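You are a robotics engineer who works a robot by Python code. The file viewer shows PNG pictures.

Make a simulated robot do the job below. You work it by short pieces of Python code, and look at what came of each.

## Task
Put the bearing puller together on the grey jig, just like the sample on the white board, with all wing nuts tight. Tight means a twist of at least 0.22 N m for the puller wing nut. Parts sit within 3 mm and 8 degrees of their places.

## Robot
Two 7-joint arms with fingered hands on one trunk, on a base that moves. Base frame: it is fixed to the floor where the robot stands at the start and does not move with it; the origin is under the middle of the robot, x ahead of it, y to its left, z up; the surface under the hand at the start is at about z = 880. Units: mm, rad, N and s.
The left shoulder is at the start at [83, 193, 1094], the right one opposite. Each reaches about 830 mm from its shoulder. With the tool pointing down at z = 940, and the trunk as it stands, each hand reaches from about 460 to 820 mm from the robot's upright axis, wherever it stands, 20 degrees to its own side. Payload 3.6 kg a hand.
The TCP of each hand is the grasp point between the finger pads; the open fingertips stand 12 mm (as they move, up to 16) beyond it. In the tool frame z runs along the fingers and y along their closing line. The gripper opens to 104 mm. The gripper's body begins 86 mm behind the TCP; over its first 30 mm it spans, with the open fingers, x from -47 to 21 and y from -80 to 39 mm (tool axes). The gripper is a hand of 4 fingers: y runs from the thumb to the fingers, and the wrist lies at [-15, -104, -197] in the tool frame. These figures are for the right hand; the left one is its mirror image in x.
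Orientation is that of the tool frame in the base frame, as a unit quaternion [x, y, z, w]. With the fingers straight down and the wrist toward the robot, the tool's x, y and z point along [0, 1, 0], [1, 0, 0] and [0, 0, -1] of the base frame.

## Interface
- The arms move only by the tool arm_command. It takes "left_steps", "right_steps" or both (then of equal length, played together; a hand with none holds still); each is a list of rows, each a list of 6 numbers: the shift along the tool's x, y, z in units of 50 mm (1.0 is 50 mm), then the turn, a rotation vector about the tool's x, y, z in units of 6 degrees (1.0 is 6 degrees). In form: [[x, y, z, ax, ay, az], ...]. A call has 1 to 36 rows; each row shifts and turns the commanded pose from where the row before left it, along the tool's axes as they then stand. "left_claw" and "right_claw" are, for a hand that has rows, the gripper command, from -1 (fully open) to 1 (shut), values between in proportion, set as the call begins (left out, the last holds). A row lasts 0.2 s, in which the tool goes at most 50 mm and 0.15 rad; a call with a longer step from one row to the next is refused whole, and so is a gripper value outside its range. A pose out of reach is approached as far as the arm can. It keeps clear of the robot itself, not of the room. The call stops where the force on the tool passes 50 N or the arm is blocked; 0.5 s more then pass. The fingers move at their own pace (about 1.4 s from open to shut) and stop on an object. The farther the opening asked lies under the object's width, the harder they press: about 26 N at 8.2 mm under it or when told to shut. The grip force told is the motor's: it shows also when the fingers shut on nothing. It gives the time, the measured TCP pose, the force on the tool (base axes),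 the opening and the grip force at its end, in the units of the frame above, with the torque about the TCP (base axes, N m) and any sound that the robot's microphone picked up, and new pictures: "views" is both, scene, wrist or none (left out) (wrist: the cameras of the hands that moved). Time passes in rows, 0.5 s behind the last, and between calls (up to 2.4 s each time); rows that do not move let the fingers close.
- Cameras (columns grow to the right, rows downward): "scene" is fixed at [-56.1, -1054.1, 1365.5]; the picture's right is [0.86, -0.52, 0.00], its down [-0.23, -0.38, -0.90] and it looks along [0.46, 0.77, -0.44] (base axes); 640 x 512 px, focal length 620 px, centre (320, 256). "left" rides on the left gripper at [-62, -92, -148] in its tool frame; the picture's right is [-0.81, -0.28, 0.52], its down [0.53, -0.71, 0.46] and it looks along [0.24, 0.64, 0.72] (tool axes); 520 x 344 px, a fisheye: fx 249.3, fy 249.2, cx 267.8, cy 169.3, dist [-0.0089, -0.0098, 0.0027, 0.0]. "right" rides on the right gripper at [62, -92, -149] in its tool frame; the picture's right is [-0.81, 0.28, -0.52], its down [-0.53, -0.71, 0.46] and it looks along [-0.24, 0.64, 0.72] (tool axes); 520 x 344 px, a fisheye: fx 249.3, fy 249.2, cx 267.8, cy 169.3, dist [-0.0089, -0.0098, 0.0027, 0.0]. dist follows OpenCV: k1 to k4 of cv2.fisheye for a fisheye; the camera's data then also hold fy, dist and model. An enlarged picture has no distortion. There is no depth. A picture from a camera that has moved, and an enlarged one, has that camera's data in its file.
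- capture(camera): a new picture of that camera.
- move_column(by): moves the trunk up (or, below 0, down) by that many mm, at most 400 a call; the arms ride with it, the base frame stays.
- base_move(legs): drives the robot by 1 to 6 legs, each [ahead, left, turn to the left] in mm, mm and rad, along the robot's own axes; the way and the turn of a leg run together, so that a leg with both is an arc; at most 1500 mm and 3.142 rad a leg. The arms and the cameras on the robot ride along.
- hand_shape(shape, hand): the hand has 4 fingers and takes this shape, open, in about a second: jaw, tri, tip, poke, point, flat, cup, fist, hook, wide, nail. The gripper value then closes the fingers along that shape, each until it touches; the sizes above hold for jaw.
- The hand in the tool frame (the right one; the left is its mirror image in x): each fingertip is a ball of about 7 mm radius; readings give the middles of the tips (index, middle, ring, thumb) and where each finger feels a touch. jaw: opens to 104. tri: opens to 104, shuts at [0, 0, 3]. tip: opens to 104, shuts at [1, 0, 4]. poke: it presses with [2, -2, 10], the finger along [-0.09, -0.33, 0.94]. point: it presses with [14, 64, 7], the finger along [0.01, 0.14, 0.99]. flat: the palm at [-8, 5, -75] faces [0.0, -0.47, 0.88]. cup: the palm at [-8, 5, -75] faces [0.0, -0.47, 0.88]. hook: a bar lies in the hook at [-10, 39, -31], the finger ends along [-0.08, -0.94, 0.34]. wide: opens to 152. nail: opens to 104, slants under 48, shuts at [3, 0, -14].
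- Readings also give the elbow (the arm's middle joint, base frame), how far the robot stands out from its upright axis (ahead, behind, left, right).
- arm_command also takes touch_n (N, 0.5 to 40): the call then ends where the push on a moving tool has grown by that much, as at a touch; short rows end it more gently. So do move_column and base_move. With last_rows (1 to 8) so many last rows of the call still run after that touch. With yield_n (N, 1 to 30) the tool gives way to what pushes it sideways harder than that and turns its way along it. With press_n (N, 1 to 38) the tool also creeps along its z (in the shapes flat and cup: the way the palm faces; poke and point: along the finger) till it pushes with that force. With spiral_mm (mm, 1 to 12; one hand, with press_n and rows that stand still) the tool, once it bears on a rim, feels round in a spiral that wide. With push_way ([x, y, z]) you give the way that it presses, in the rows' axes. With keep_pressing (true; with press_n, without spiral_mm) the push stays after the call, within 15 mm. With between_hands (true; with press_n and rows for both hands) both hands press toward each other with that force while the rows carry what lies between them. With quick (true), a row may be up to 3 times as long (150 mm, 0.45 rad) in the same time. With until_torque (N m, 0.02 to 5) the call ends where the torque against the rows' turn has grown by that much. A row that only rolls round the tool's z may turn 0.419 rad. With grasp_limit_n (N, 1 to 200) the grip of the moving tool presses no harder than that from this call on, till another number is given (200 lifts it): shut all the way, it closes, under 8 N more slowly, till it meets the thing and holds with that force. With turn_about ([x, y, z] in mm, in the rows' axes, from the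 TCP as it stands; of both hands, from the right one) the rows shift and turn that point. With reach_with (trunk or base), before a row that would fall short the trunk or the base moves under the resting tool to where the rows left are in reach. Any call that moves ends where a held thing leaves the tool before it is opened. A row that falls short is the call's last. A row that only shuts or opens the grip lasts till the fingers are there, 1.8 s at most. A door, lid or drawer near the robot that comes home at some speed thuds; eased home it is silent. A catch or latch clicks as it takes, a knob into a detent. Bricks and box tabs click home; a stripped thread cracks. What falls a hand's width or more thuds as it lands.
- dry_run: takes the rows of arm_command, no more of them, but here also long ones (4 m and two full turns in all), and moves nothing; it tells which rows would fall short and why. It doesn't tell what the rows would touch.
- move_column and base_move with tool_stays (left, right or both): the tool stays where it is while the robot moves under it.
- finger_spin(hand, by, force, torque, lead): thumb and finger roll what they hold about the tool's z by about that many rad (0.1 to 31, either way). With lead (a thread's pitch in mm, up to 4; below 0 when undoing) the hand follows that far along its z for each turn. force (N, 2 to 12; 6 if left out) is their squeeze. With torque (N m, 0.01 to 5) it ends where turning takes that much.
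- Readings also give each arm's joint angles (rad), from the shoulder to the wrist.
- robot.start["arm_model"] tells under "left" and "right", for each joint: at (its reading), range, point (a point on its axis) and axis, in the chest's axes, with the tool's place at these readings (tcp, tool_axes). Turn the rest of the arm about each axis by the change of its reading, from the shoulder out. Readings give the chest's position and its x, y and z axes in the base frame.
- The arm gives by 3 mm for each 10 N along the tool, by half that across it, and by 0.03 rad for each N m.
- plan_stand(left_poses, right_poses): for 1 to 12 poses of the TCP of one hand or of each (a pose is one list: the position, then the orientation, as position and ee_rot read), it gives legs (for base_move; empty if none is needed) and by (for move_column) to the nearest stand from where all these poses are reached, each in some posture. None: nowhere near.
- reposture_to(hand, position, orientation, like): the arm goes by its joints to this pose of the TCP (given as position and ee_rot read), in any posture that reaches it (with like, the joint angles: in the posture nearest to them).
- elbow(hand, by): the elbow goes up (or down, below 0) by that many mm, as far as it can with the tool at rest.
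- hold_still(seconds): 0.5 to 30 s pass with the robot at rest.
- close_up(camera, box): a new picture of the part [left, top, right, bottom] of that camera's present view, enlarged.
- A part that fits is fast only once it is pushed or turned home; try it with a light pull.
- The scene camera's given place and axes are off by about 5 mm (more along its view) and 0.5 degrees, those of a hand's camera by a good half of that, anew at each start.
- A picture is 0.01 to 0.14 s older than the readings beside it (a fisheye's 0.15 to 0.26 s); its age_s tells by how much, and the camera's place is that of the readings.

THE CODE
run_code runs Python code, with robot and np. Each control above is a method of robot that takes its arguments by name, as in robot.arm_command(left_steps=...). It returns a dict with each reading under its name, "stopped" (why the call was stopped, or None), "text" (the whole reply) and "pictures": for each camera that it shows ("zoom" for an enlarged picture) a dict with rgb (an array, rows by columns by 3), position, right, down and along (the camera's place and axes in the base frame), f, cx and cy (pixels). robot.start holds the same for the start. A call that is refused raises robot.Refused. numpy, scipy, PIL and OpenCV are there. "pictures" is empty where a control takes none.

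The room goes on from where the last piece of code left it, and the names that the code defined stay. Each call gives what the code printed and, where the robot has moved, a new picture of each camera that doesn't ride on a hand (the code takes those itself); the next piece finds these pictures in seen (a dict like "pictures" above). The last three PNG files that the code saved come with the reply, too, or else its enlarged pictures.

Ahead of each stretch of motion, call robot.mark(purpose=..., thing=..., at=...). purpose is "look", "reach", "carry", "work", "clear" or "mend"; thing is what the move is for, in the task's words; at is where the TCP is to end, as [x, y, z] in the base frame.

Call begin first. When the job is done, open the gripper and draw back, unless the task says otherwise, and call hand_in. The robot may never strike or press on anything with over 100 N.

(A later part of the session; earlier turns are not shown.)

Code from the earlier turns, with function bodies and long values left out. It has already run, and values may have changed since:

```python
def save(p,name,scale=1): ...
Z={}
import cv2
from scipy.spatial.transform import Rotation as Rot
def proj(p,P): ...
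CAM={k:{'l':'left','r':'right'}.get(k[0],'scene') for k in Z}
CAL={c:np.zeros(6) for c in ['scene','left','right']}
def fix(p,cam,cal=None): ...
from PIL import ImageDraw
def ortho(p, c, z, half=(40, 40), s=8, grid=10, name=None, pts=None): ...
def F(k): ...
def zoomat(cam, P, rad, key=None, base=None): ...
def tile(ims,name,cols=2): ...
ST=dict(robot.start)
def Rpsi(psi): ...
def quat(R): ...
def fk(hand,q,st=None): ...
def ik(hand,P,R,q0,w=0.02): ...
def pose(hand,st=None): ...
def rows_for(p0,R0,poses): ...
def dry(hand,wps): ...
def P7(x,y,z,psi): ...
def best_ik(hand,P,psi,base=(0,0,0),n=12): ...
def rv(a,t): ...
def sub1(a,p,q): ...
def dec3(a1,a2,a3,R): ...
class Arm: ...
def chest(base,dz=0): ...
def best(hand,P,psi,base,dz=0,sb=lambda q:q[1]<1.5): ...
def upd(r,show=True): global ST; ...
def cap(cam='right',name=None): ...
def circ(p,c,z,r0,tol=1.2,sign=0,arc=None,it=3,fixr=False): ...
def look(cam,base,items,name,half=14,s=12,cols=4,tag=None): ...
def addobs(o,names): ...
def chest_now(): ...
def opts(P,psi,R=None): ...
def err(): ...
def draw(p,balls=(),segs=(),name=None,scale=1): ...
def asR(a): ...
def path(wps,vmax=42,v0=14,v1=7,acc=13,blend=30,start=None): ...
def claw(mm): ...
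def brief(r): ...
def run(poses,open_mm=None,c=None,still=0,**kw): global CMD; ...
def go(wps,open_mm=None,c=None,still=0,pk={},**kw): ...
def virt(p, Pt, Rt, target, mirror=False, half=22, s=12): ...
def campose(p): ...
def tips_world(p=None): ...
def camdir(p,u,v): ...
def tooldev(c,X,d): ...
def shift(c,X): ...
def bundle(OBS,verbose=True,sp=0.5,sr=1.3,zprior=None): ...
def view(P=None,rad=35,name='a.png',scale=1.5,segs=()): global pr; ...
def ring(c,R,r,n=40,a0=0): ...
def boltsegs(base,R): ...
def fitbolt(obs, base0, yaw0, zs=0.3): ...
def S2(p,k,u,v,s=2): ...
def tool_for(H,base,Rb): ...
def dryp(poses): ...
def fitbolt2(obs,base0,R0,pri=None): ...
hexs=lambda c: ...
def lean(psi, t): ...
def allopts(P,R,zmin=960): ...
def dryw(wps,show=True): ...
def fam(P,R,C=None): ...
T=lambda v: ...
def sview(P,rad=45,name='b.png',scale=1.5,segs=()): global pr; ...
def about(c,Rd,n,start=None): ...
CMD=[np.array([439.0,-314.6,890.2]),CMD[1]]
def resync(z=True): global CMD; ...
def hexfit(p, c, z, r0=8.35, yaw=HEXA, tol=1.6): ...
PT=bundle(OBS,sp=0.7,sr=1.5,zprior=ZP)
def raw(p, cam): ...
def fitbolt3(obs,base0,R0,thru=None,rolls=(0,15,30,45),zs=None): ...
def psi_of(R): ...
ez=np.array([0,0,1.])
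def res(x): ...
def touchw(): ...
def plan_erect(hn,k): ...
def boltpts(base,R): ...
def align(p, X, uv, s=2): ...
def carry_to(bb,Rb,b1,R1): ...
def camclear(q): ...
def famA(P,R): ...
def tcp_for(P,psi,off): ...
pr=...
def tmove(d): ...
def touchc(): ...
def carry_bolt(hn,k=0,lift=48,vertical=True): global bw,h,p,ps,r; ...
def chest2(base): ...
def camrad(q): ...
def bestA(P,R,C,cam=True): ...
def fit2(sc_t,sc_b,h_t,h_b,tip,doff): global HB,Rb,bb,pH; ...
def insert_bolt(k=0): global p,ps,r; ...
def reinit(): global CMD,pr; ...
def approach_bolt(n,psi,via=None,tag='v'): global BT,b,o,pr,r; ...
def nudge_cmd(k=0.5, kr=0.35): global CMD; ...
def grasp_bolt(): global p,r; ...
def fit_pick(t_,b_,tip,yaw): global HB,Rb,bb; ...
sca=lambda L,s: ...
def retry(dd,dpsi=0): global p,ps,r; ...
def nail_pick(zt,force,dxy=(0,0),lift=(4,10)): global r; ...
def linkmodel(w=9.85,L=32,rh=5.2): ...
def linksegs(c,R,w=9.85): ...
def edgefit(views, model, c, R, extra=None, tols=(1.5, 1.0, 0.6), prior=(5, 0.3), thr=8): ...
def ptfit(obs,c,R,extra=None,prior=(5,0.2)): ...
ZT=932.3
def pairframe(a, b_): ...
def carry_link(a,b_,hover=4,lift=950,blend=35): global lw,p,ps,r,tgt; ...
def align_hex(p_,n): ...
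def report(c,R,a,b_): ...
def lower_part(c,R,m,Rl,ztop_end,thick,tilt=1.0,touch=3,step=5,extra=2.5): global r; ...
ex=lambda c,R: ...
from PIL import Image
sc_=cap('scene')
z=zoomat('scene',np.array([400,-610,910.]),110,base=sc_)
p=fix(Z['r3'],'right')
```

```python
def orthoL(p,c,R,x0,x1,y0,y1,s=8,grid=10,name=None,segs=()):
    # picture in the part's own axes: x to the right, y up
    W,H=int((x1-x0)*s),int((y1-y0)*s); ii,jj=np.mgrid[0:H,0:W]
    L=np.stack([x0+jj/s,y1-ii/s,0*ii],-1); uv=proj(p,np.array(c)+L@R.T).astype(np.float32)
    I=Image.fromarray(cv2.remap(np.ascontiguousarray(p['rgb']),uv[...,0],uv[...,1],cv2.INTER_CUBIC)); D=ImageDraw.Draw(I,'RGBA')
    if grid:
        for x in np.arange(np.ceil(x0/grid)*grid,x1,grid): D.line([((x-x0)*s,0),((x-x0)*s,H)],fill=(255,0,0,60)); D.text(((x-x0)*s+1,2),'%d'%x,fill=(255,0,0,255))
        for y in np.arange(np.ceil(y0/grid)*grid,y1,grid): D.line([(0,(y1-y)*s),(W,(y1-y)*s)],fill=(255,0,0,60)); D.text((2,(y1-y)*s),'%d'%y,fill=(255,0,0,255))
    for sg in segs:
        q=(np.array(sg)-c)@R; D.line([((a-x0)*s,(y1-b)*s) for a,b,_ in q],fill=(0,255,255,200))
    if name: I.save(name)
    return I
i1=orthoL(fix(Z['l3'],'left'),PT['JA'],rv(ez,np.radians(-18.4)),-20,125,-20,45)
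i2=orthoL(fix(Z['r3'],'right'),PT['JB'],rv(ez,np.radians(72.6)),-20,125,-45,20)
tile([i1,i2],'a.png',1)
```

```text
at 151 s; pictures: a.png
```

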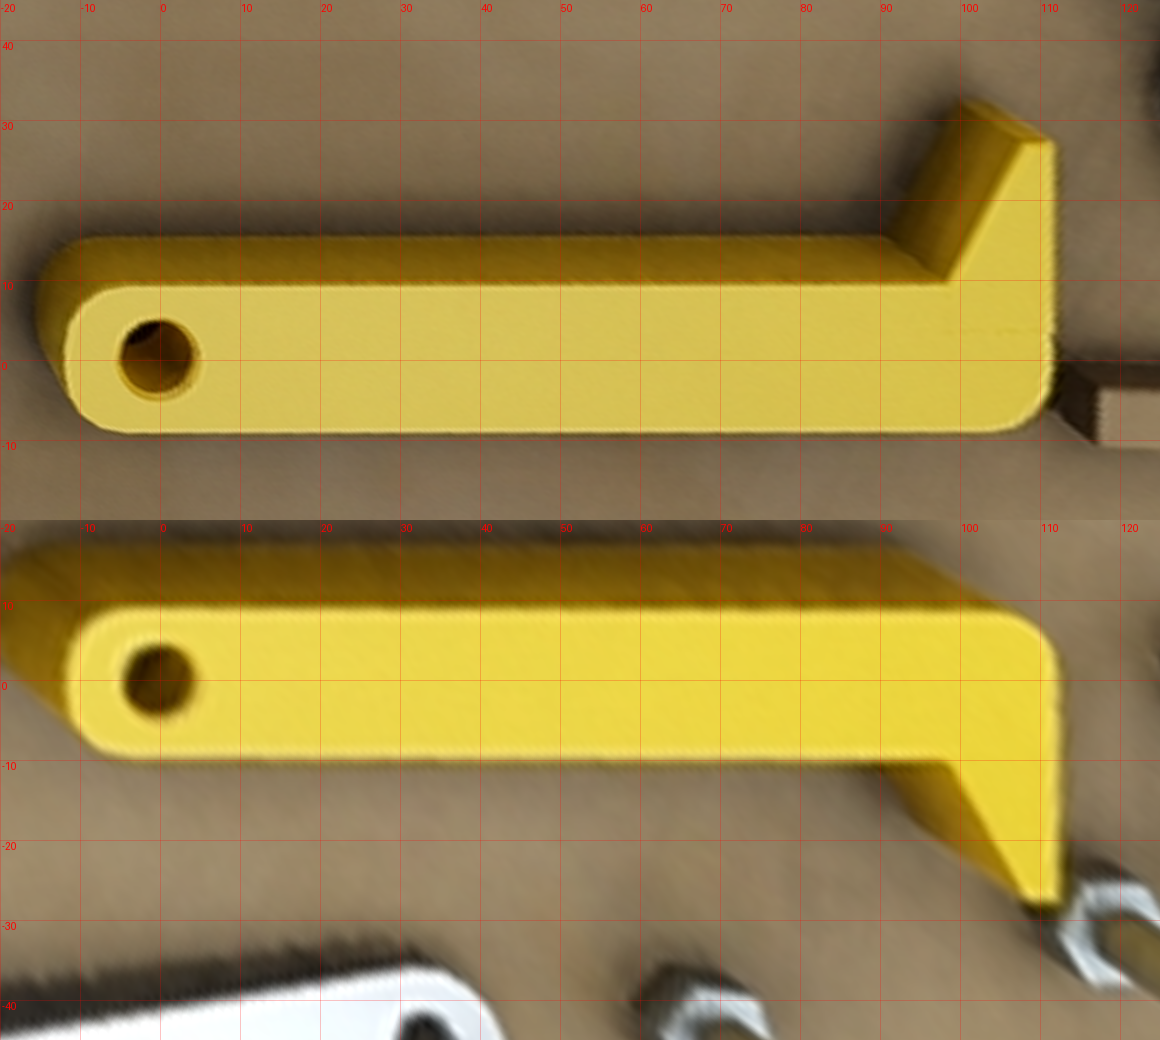

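```python
def jawout(h):
    a=lambda c,r0,a0,a1:[(c[0]+r0*np.cos(t),c[1]+r0*np.sin(t)) for t in np.radians(np.linspace(a0,a1,8))]
    o=a((-4,1.2),8,90,180)+a((-4,-1.2),8,180,270)+a((104,-1.2),8,270,360)+[(112,27.6),(107.8,27.6),(98.3,9.2),(-4,9.2)]
    return np.array([(x,y*h,0) for x,y in o])
def jawsegs(c,R,h): return [c+jawout(h)@R.T,ring(c,R,4.5)]
def polymodel(o,step=1.0,ccw=True):
    MP=[];MN=[]
    for a_,b_ in zip(o[:-1],o[1:]):
        L=np.linalg.norm(b_-a_)
        if L<1e-6: continue
        t=(b_-a_)/L; n=max(int(L/step),1)
        for i in range(n): MP.append(a_+t*L*(i+.5)/n); MN.append([t[1],-t[0],0])
    return np.array(MP),np.array(MN)
def jawmodel(h):
    MP,MN=polymodel(jawout(h)); th=np.radians(np.arange(0,360,10)); N=np.stack([np.cos(th),np.sin(th),0*th],1)
    return np.vstack([MP,4.6*N]),np.vstack([MN,N])
RJB=rv(ez,np.radians(72.6)); G=PT['JB']+33*RJB[:,0]
robot.mark(purpose='clear',thing='link',at=[float(CMD[0][0]),float(CMD[0][1]),955.])
r=run([],open_mm=31,still=1)
r=go([((CMD[0][0],CMD[0][1],955),CMD[1])],pk=dict(v0=6,v1=10))
r=upd(robot.hand_shape(shape='tri',hand='right'),False); brief(r)
pp=path([((G[0]-30,G[1]-60,975),0.),((G[0],G[1],935),-17.4)])
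dryp(pp+[(np.array([G[0],G[1],903]),Rpsi(-17.4))])
ps=sview(np.array([410,-365,915.]),80,scale=1.5)
```

```text
t 152.0 pos [ 388.8 -407.9  892.2] psi 93.78 err [ 1.85  0.49 -0.1 ] [-0.8 -8.7  4.4] F [-0.8, -0.1, -0.1] T [0.0, 0.03, -0.01] open 31.3 grip 0.1 stop None
  tips [[1.4, 22.8, -14.4], [-8.7, -4.4, -47.4], [-24.6, -7.3, -56.6], [2.1, -23.4, -15.1]] q [2.164, 1.789, -1.616, 1.267, 2.138, -1.885, -2.032]
   left_mean force : [0.08, 0.17, 0.09]
   right_mean force : [-0.02, 0.0, 0.24]
   right joints allow a turn about the tool's z of : [4.538, -0.349]
t 153.5 pos [ 386.6 -407.9  955.4] psi 93.78 err [-0.35  0.49  0.4 ] [ 1.  -2.6  4.4] F [0.5, 0.2, -0.6] T [0.0, 0.02, -0.03] open 31.3 grip 0.1 stop None
  tips [[1.4, 22.8, -14.4], [-9.7, -4.1, -46.6], [-24.6, -7.3, -56.6], [2.1, -23.4, -15.1]] q [1.874, 1.785, -1.204, 1.244, 2.187, -2.014, -1.953]
   right joints allow a turn about the tool's z of : [2.269, 0.0]
t 154.4 pos [ 386.5 -407.9  955. ] psi 93.78 err [-0.45  0.49  0.  ] [ 1.  -2.6  4.4] F [-0.6, -1.2, 0.8] T [0.02, 0.01, 0.02] open 95.4 grip 0.1 stop None
  tips [[8.0, 55.7, 3.9], [-8.9, 53.3, 3.2], [-24.6, -7.3, -56.6], [0.9, -57.9, 2.2]] q [1.876, 1.785, -1.206, 1.244, 2.187, -2.014, -1.953]
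dry: 18 every row is in reach
campose [ 385.81 -407.63  955.2 ]
at 154 s; pictures: scene, b.png
```

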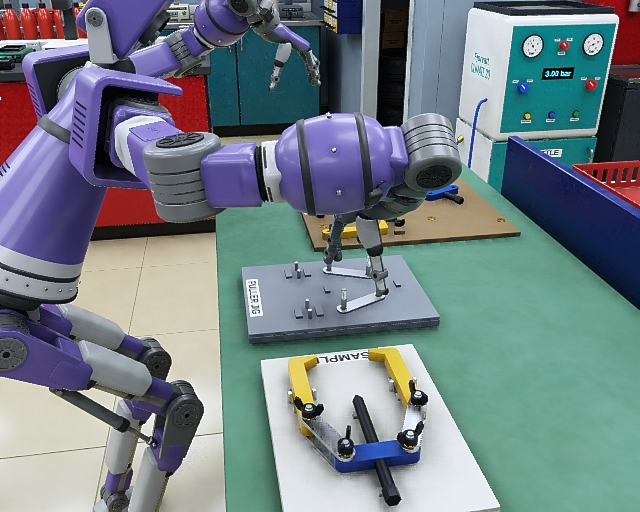

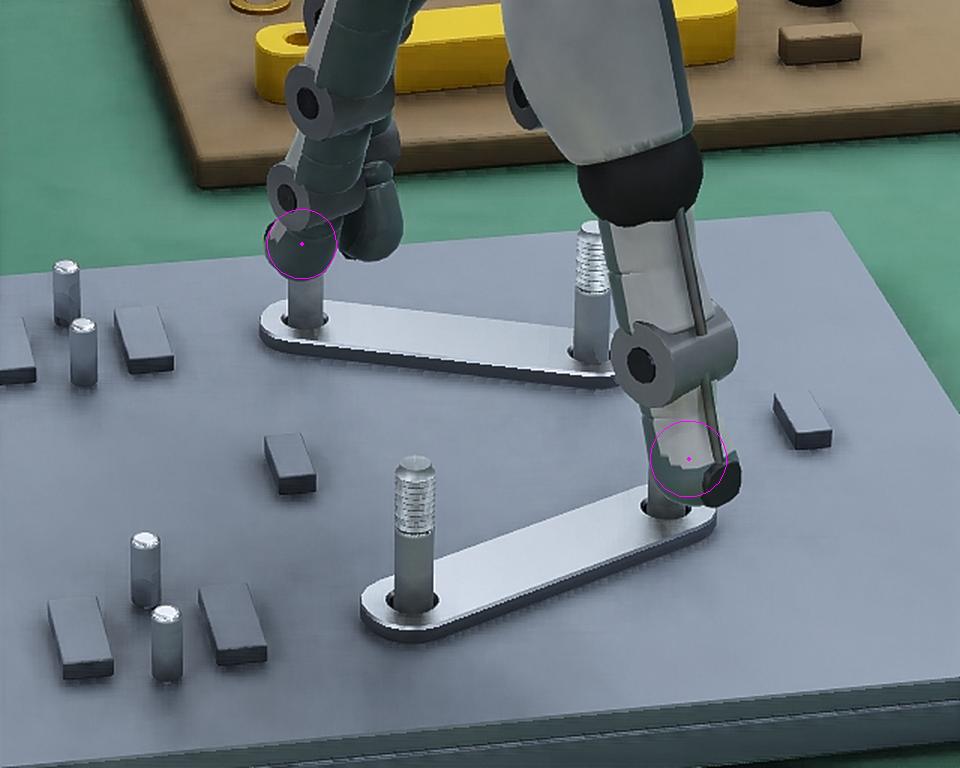

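```python
robot.mark(purpose='reach',thing='jaw',at=[float(G[0]),float(G[1]),903.8])
r=run(pp,open_mm=40,still=1); print('camrad',camrad(ST['right_joint angles']))
p=view(P=PT['JB']+50*RJB[:,0],rad=75,scale=2,segs=jawsegs(PT['JB'],RJB,-1)); PJB=p
save(pr,'b.png',2)
pLC=zoomat('right',(PT['LCa']+PT['LCb'])/2,50,key='v8LC',base=pr); pLB=zoomat('right',(PT['LBa']+PT['LBb'])/2,50,key='v8LB',base=pr)
tile([draw(pLC),draw(pLB)],'c.png')
```

```text
t 158.3 pos [587.9 -52.8 935.1] psi -17.15 err [0.92 0.27 0.1 ] [ 5.2 -3.6  4.3] F [-1.0, 0.4, -0.1] T [0.0, -0.01, 0.0] open 39.6 grip 0.0 stop None
  tips [[8.9, 26.8, 4.1], [-9.3, 27.1, 4.3], [-24.6, -7.3, -56.6], [0.4, -27.0, 3.3]] q [1.74, 1.051, -0.983, 2.351, 0.922, -1.813, 1.396]
   right joints allow a turn about the tool's z of : [1.571, -4.189]
camrad 69.8944119017421
at 158 s; pictures: scene, a.png, b.png, c.png
```

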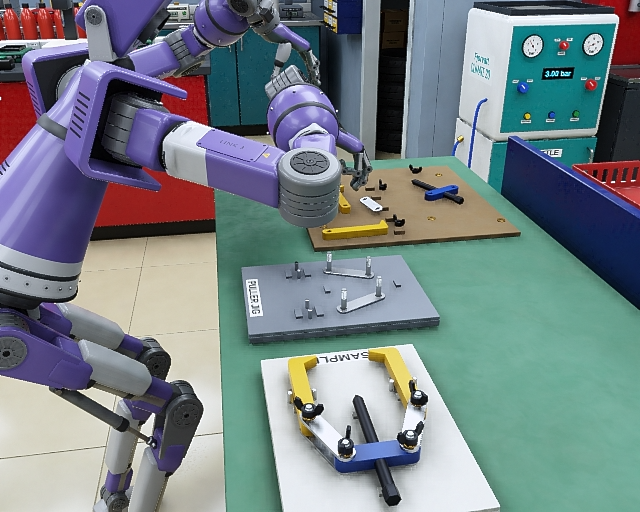

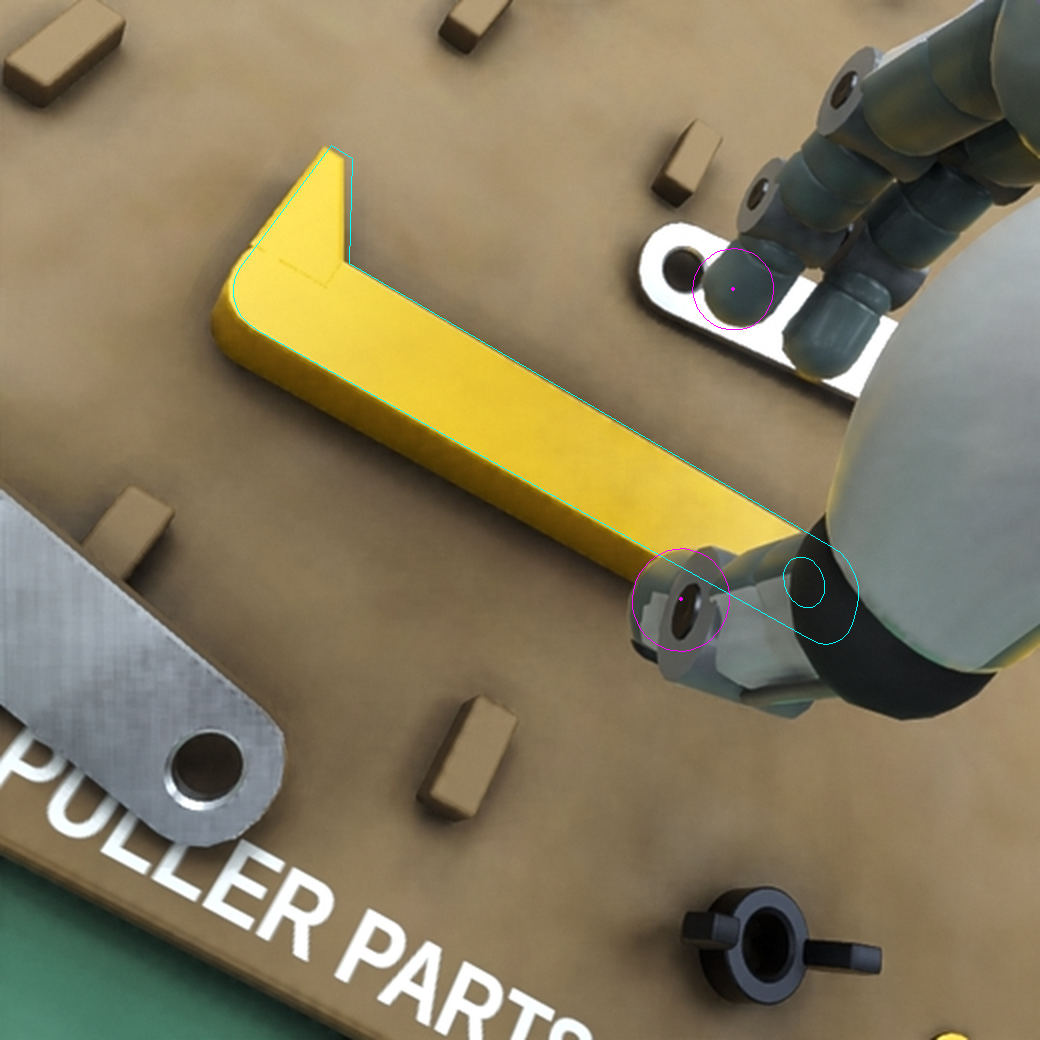

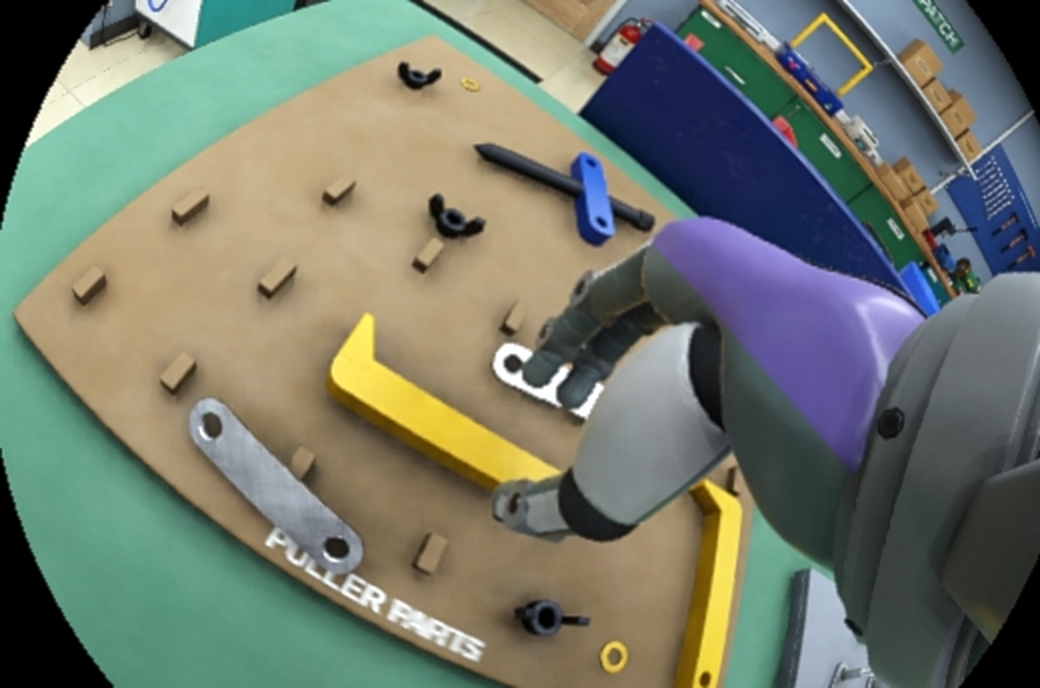

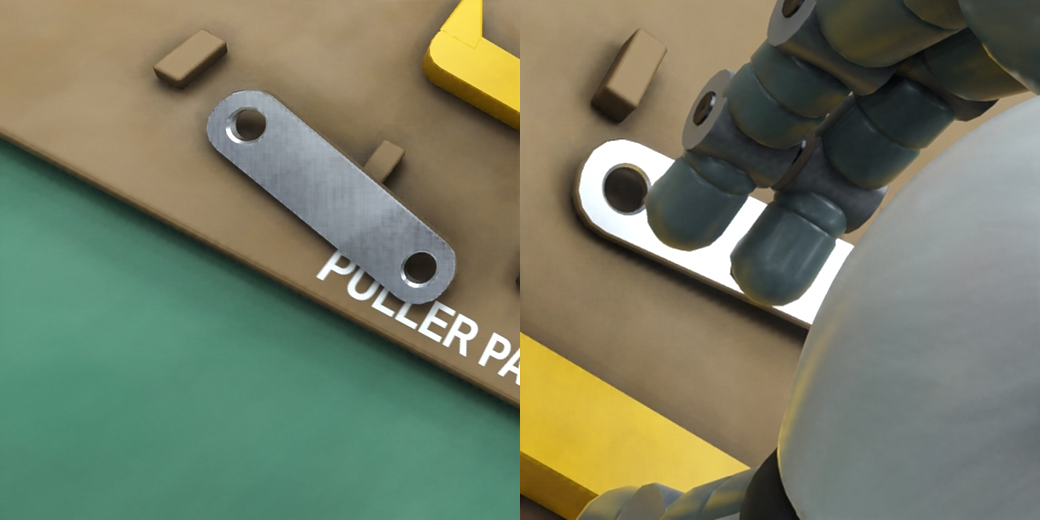

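```python
for n,q,rad in (('N1',(521.8,-83.4,900),24),('W1',PT['W1'],14),('N3',(718,-20.6,900),26),('JA',(530,-190,904),70),('C',(800,-110,904),90)):
    zoomat('right',np.array(q,float),rad,key='v8'+n,base=pr)
G=PT['JB']+32*RJB[:,0]
r=go([((G[0],G[1],903.8),-17.4)],pk=dict(v0=10,v1=4),touch_n=6)
r=run([],c=1,still=1,grasp_limit_n=18)
print(r.get('right_touch'))
p=view(P=PT['JB']+60*RJB[:,0],rad=62,scale=2,segs=jawsegs(PT['JB'],RJB,-1))
```

```text
t 160.1 pos [588.1 -54.5 904.2] psi -17.57 err [ 1.42 -0.47  0.4 ] [ 4.  -2.  -2.9] F [0.1, -0.4, -1.2] T [-0.01, -0.01, 0.02] open 39.6 grip 0.0 stop None
  tips [[8.9, 26.8, 4.1], [-9.3, 27.1, 4.3], [-24.6, -7.3, -56.6], [0.4, -27.0, 3.3]] q [1.663, 1.07, -1.019, 2.363, 0.838, -1.759, 1.419]
   right joints allow a turn about the tool's z of : [1.571, -4.363]
t 161.8 pos [588.2 -54.4 903.9] psi -17.57 err [ 1.52 -0.37  0.1 ] [ 3.6 -4.8 -2.9] F [-0.6, 0.8, 0.1] T [0.0, -0.02, 0.03] open 14.2 grip 17.9 stop None
  tips [[7.9, 12.8, 3.7], [-9.2, 12.9, 2.2], [-25.3, -7.0, -60.2], [0.3, -15.6, 3.3]] q [1.662, 1.07, -1.019, 2.363, 0.836, -1.758, 1.419]
   left_mean force : [-0.07, -0.01, 0.18]
   right_mean force : [0.16, 0.07, 0.18]
   right_touch : [[7.6, 7.2, 4.2], [-9.4, 8.2, 2.6], None, [0.3, -12.3, 3.2]]
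   right joints allow a turn about the tool's z of : [1.571, -4.363]
[[7.6, 7.2, 4.2], [-9.4, 8.2, 2.6], None, [0.3, -12.3, 3.2]]
at 162 s; pictures: scene, a.png
```

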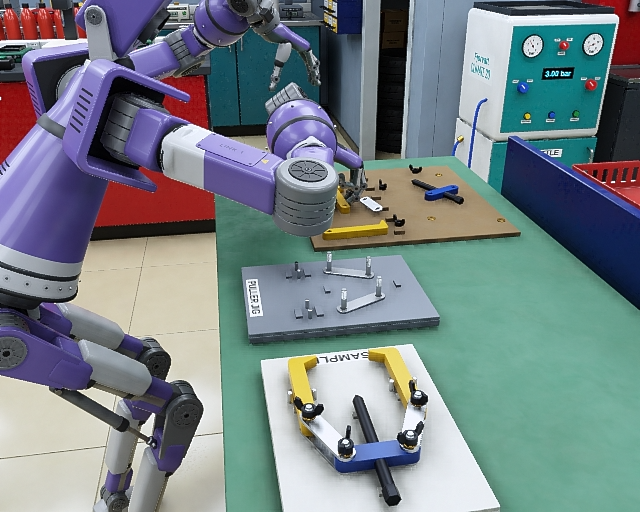

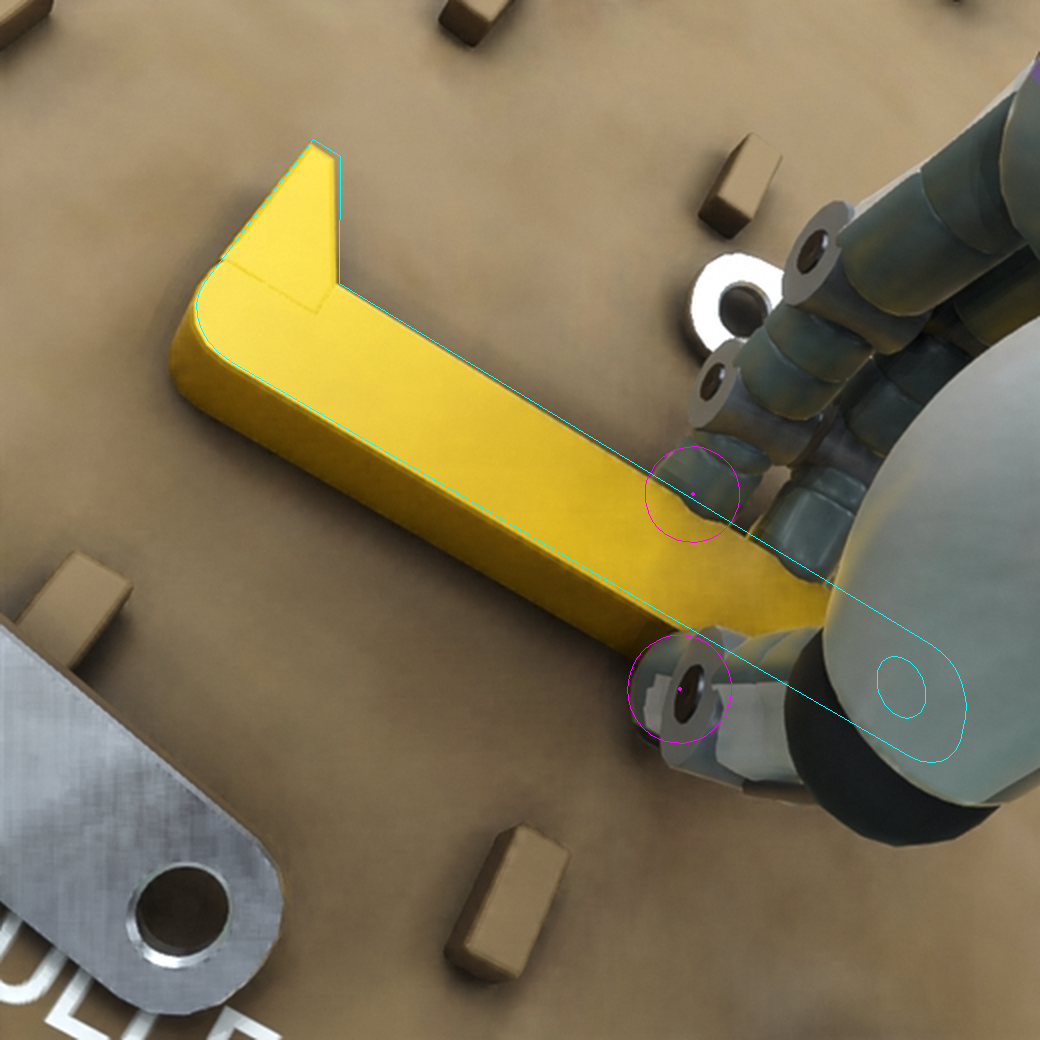

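```python
JM={h:jawmodel(h) for h in (1,-1)}
flat=lambda z0,sz=0.5,st=0.004:(lambda c,R:[(c[2]-z0)/sz,R[2,0]/st,R[2,1]/st])
c,R=edgefit([(p,lambda M:M[:,0]>52)],JM[-1],PT['JB'],RJB,extra=flat(904.8))
def inhand(c,R):
    P_,R_=campose(pr); H=(R_.T@(c-P_),R_.T@R); print('in hand',H[0],Rot.from_matrix(H[1]@np.diag([1,-1,-1])).as_rotvec()*1e3); return H
HL=inhand(c,R); HJ0=HL; pJ0=p; prJ0=pr
RJ=rv(ez,np.radians(158.5))
def carry_to(m,Rl,ztop,lift,thing,zend,mid=None,blend=35,vmax=38):
    global r,lw
    Pt,Rt=tool_for(HL,np.array([m[0],m[1],ztop]),Rl); zt=Pt[2]+lift-ztop
    w=[((CMD[0][0],CMD[0][1],zt),CMD[1])]+(mid or [])+[((Pt[0],Pt[1],zt),Rt),(Pt,Rt)]
    pp=path(w,vmax=vmax,v0=6,v1=5,blend=blend); print('psi',psi_of(Rt),Rt[2],Pt)
    if not dryp(pp+[(Pt-[0,0,ztop-zend],Rt)]): return False
    robot.mark(purpose='carry',thing=thing,at=(Pt-[0,0,ztop-zend]).tolist())
    r=run(pp,still=2); lw=(CMD[0]+Rt@HL[0],Rt@HL[1]); print('camrad',camrad(ST['right_joint angles'])); return True
tipring=lambda n:ring(PT[n]*[1,1,0]+[0,0,ZT],np.eye(3),3)
pinring=lambda n:ring(PT[n],np.eye(3),3)
if carry_to(PT['H4'],RJ,ZT+14+4,968,'jaw',915.6):
    sg=jawsegs(*lw,-1)+[tipring('H4'),pinring('P3'),pinring('P4')]
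    ps=sview(lw[0]+45*lw[1][:,0]-[0,0,15],70,scale=2,segs=sg)
    p=view(P=lw[0]+60*lw[1][:,0]-[0,0,10],rad=66,scale=2,segs=sg)
```

```text
fit [576.23 -83.83 904.69] yaw 72.21 pitch -0.0 roll -0.1 med 0.07 [155]
in hand [-31.35  -0.51   0.  ] [ 1.19 -4.23  4.25]
psi 68.74351025939471 [ 0.  0. -1.] [ 335.48 -398.54  950.44]
dry: 19 every row is in reach
t 166.0 pos [ 334.8 -397.8  951. ] psi 68.91 err [-0.68  0.74  0.56] [ 3.3 -4.6  2.9] F [-1.0, 0.7, -2.5] T [-0.02, -0.06, 0.02] open 13.5 grip 18.8 stop None
  tips [[7.9, 12.8, 3.7], [-9.2, 12.9, 2.2], [-25.1, -4.5, -66.2], [-1.4, -15.4, 3.0]] q [1.991, 2.093, -1.374, 1.501, 2.29, -1.737, -1.667]
   left_mean force : [-0.1, -0.31, 0.17]
   right_mean force : [0.12, -0.04, -2.61]
   right_touch : [[7.8, 7.5, 4.7], [-10.4, 7.4, 3.2], None, [-1.0, -11.1, 3.7]]
   right joints allow a turn about the tool's z of : [5.061, -1.571]
camrad 42.45337590168359
campose [ 334.56 -398.77  952.27]
at 166 s; pictures: scene, b.png, a.png
```

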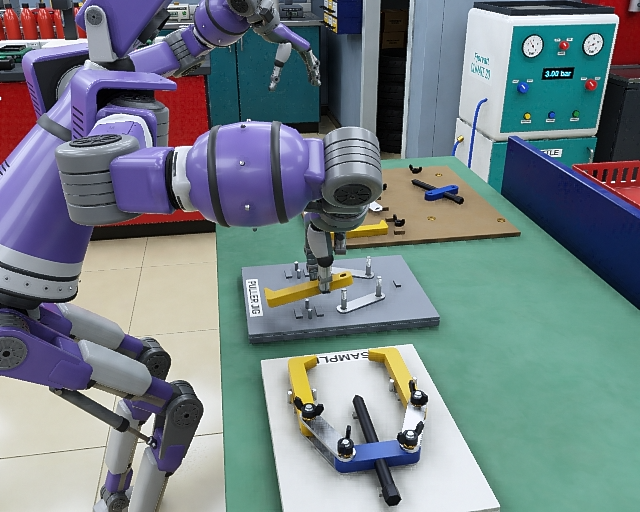

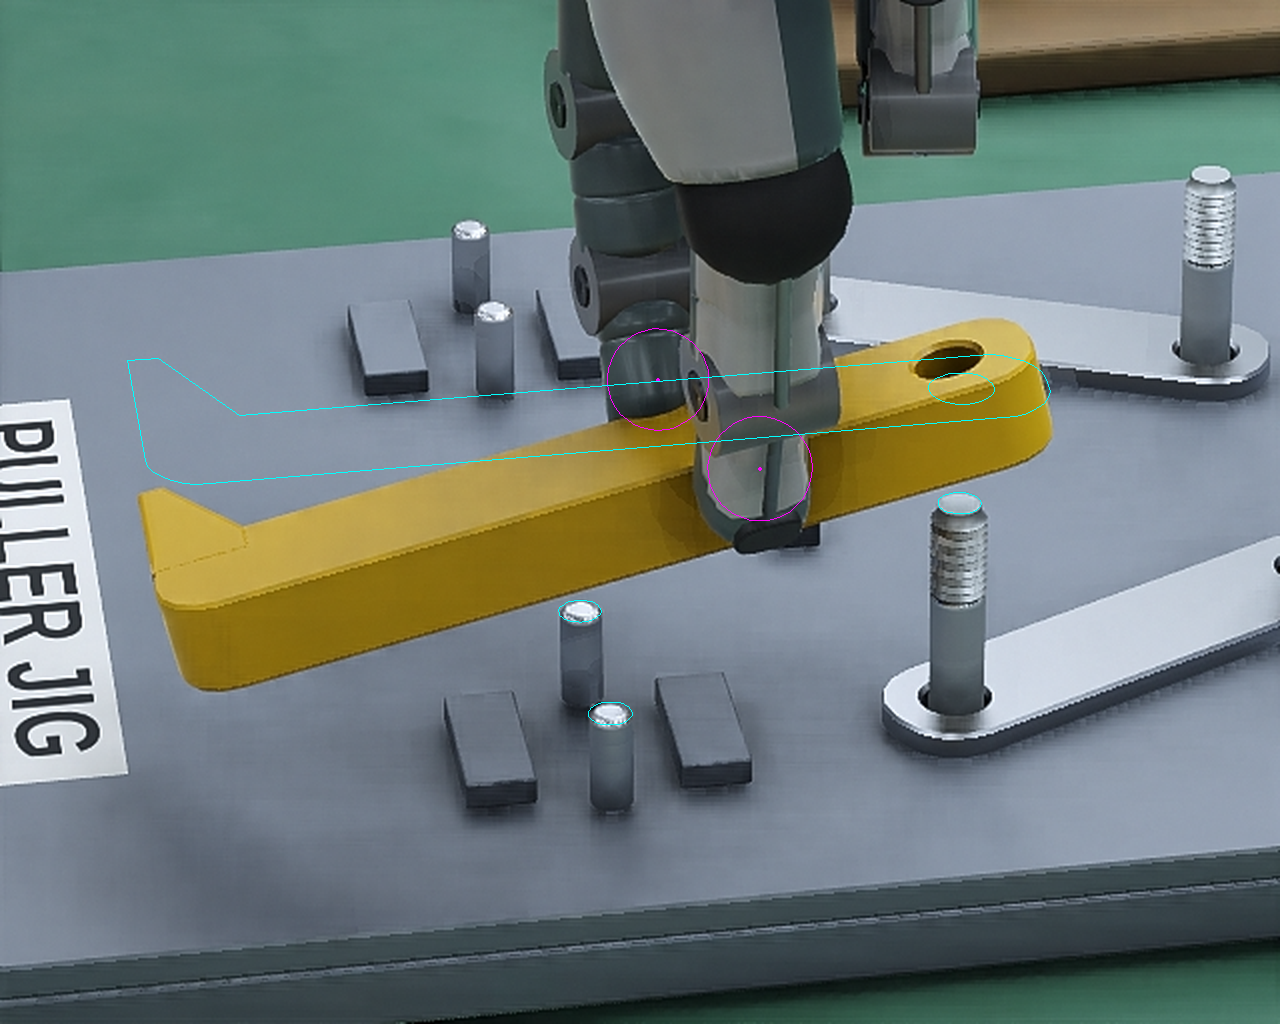

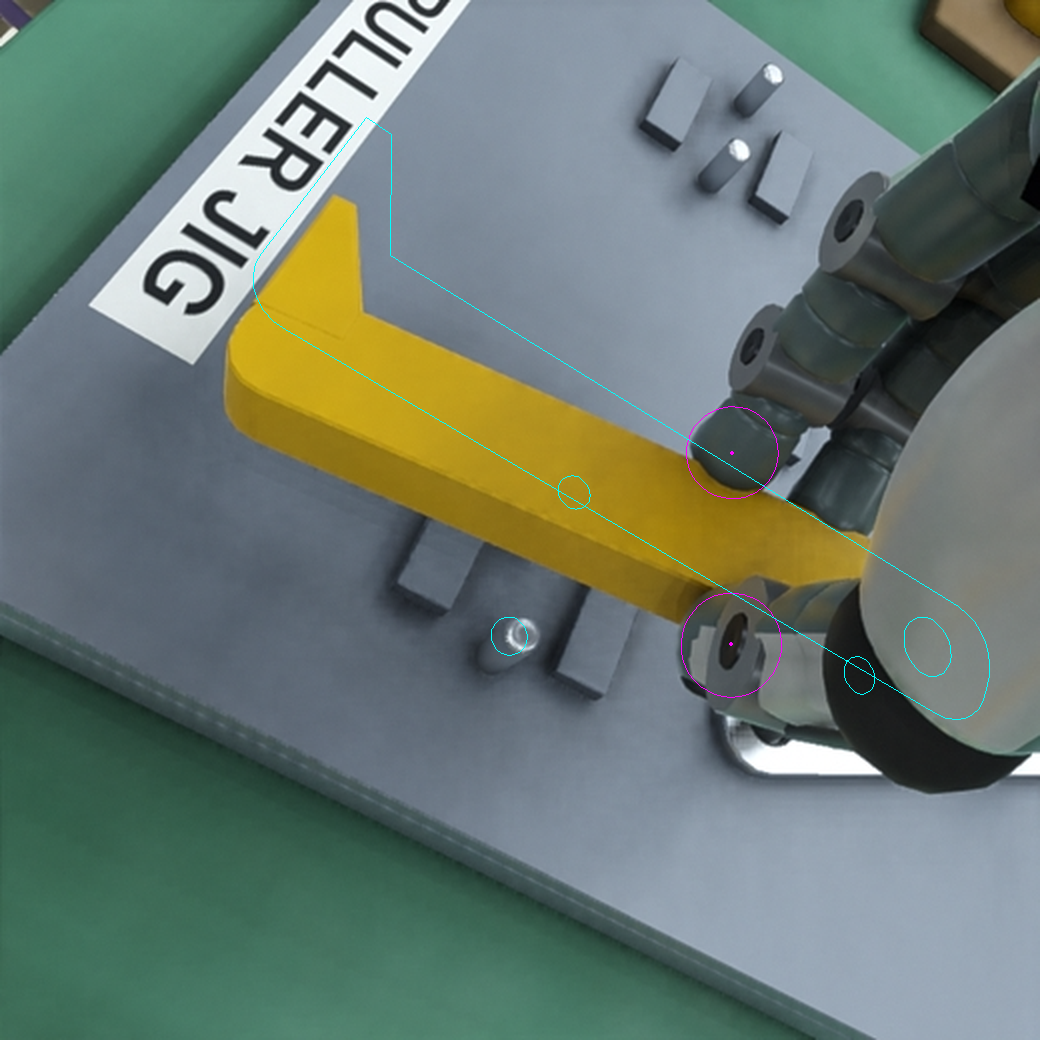

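```python
ob=[S2(ps,(112,-27.6,0),139,493),S2(ps,(107.8,-27.6,0),163,488),S2(ps,(98.3,-9.2,0),245,527),S2(ps,(0,0,0),948,359),
    S2(p,(112,-27.6,0),335,196),S2(p,(107.8,-27.6,0),357,205),S2(p,(98.3,-9.2,0),365,311)]
for n,uv in (('P1',(772,75)),('P2',(738,150)),('P4',(523,635))):
    q,e=align(p,PT[n],uv); print(n,e)
pH,e=align(p,PT['P4'],(523,635))
c,R=ptfit(ob,*lw,prior=(8,0.3)); print(c,np.degrees(np.arcsin(R[2,:2])))
msk=lambda M:(M[:,0]>52)
mss=lambda M:(M[:,0]>52)|(M[:,0]<12)
c1,R1=edgefit([(p,msk),(ps,mss)],JM[-1],c,R)
c2,R2=edgefit([(pH,msk),(ps,mss)],JM[-1],c,R,tols=(2,1.5,1,.6))
print(c1-14*R1[:,2]-PT['H4'],c2-14*R2[:,2]-PT['H4'])
ps1,p1=ps,p
sg=jawsegs(c2,R2,-1)+[tipring('H4'),pinring('P3'),pinring('P4')]
draw(pH,(),sg,name='a.png',scale=2)
ps=sview(lw[0]+45*lw[1][:,0]-[0,0,15],70,scale=2,segs=sg)
```

```text
P1 [-1.55 -0.45 -1.53]
P2 [-1.46 -0.71 -1.57]
P4 [-1.92 -0.18 -0.81]
[ 365.52 -405.06  952.13] [-11.63   2.8 ]
fit [ 363.03 -407.98  954.1 ] yaw 159.00 pitch -12.5 roll 1.6 med 0.07 [87, 194]
fit [ 362.58 -408.72  954.09] yaw 160.06 pitch -11.9 roll -1.1 med 0.09 [130, 196]
[ 1.2   0.94 42.85] [ 0.86  0.94 42.81]
campose [ 334.56 -398.77  952.27]
at 166 s; pictures: a.png, b.png
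```

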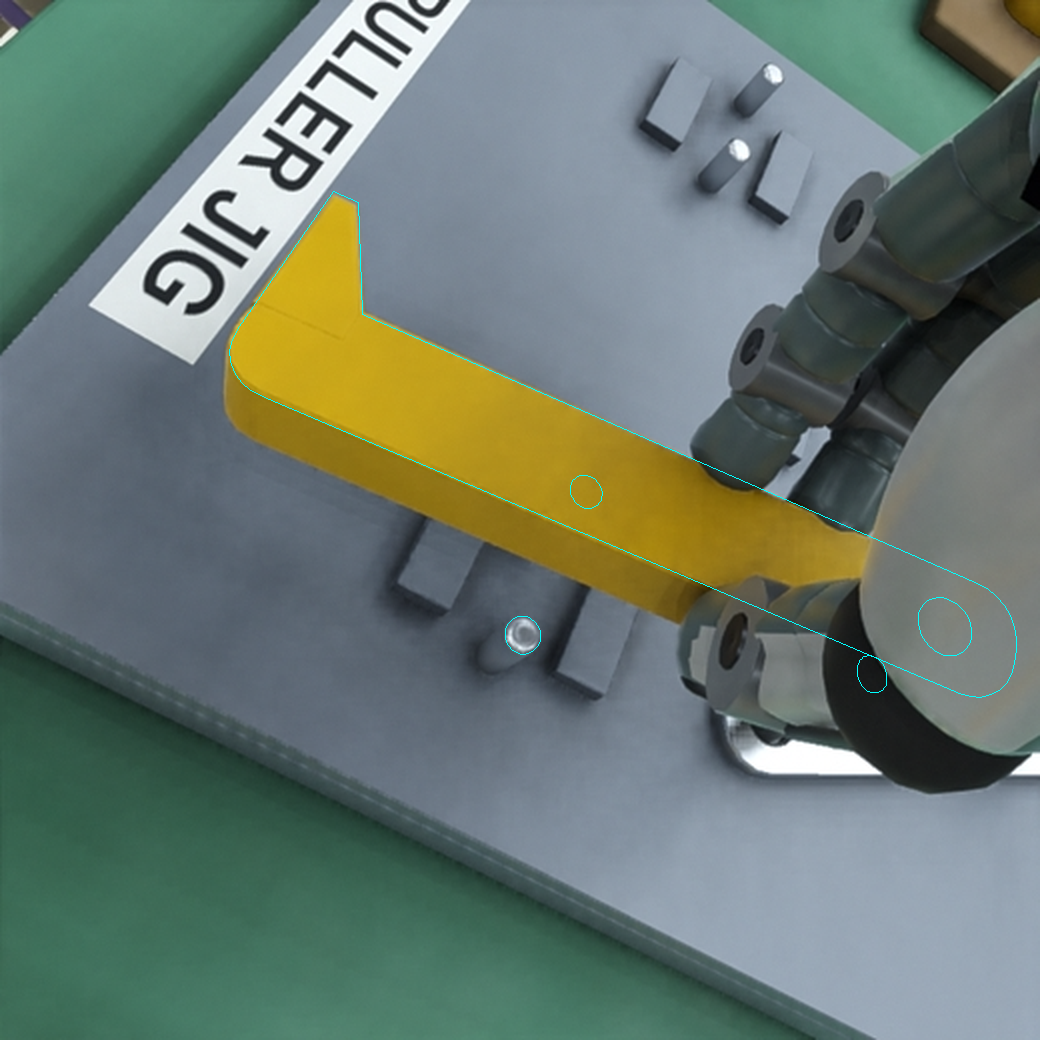

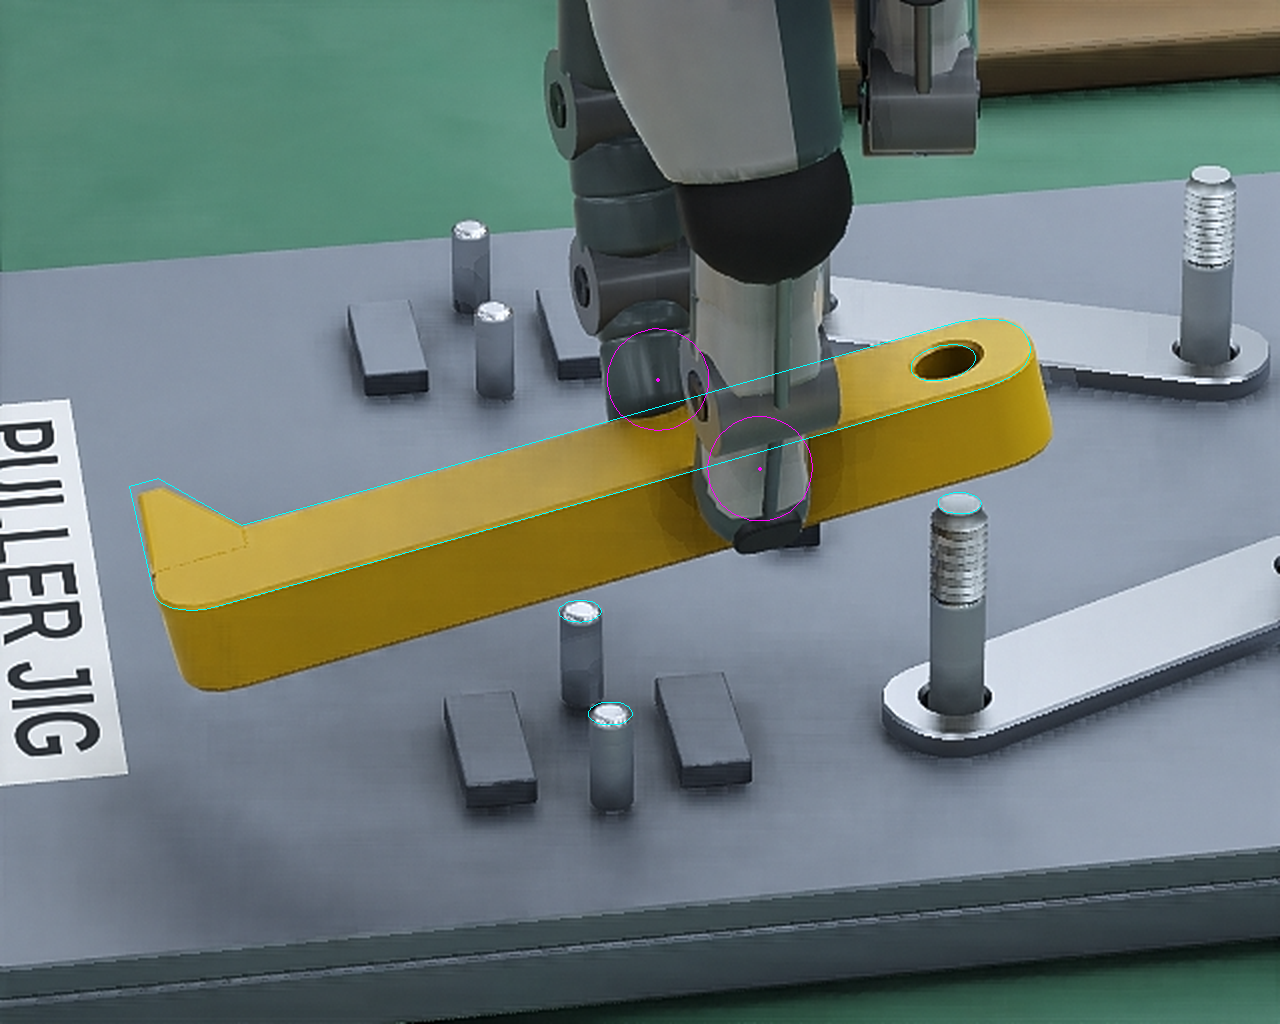

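```python
def jawout(h,w=9.0):
    a=lambda c,r0,a0,a1:[(c[0]+r0*np.cos(t),c[1]+r0*np.sin(t)) for t in np.radians(np.linspace(a0,a1,8))]
    o=a((-3.8,w-8),8,90,180)+a((-3.8,8-w),8,180,270)+a((103.9,8-w),8,270,360)+[(111.9,27.0),(107.9,27.0),(98.3,w),(-3.8,w)]
    return np.array([(x,y*h,0) for x,y in o])
JM={h:jawmodel(h) for h in (1,-1)}
c2,R2=edgefit([(pH,msk),(ps,mss)],JM[-1],c2,R2,tols=(1.5,1,.6))
def setpart(c,R,cT,RT,n=6,**kw):
    global r,lw
    D=RT@R.T; Pt=np.array(cT)+D@(CMD[0]-c); Rt=D@CMD[1]; pp=path([(Pt,Rt)],vmax=20,v0=8,v1=5,acc=6)
    if not dryp(pp+[(Pt-[0,0,35],Rt)]): return
    r=run(pp,still=2,**kw); lw=(np.array(cT,float),RT); print('camrad',camrad(ST['right_joint angles']))
setpart(c2,R2,PT['H4']*[1,1,0]+[0,0,ZT+14+3.5],RJ)
sg=jawsegs(*lw,-1)+[tipring('H4'),pinring('P1'),pinring('P2'),pinring('P3'),pinring('P4')]
ps=sview(lw[0]+45*lw[1][:,0]-[0,0,15],70,scale=2,segs=sg)
p=view(P=lw[0]+60*lw[1][:,0]-[0,0,10],rad=66,scale=2,segs=sg)
```

```text
fit [ 363.09 -408.31  953.83] yaw 160.50 pitch -11.6 roll -1.8 med 0.08 [121, 199]
dry: 7 every row is in reach
t 167.9 pos [ 336.6 -398.4  951.7] psi 66.88 err [-0.62  1.15 -0.67] [ 2.  -3.1  2.1] F [0.6, -0.5, -2.6] T [-0.02, -0.03, 0.0] open 13.5 grip 17.6 stop None
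  tips [[7.9, 12.8, 3.7], [-9.2, 12.9, 2.2], [-25.1, -4.5, -66.2], [-1.4, -15.4, 3.0]] q [1.894, 1.981, -1.314, 1.401, 2.269, -1.841, -1.524]
   left_mean force : [0.24, 0.06, 0.1]
   right_mean force : [-0.02, 0.08, -2.38]
   right_touch : [[8.2, 7.8, 3.2], [-9.6, 7.3, 4.0], None, [-0.2, -11.1, 2.1]]
   right joints allow a turn about the tool's z of : [5.061, -1.396]
camrad 28.34331345270372
campose [ 336.13 -399.22  952.12]
at 168 s; pictures: scene, b.png, a.png
```

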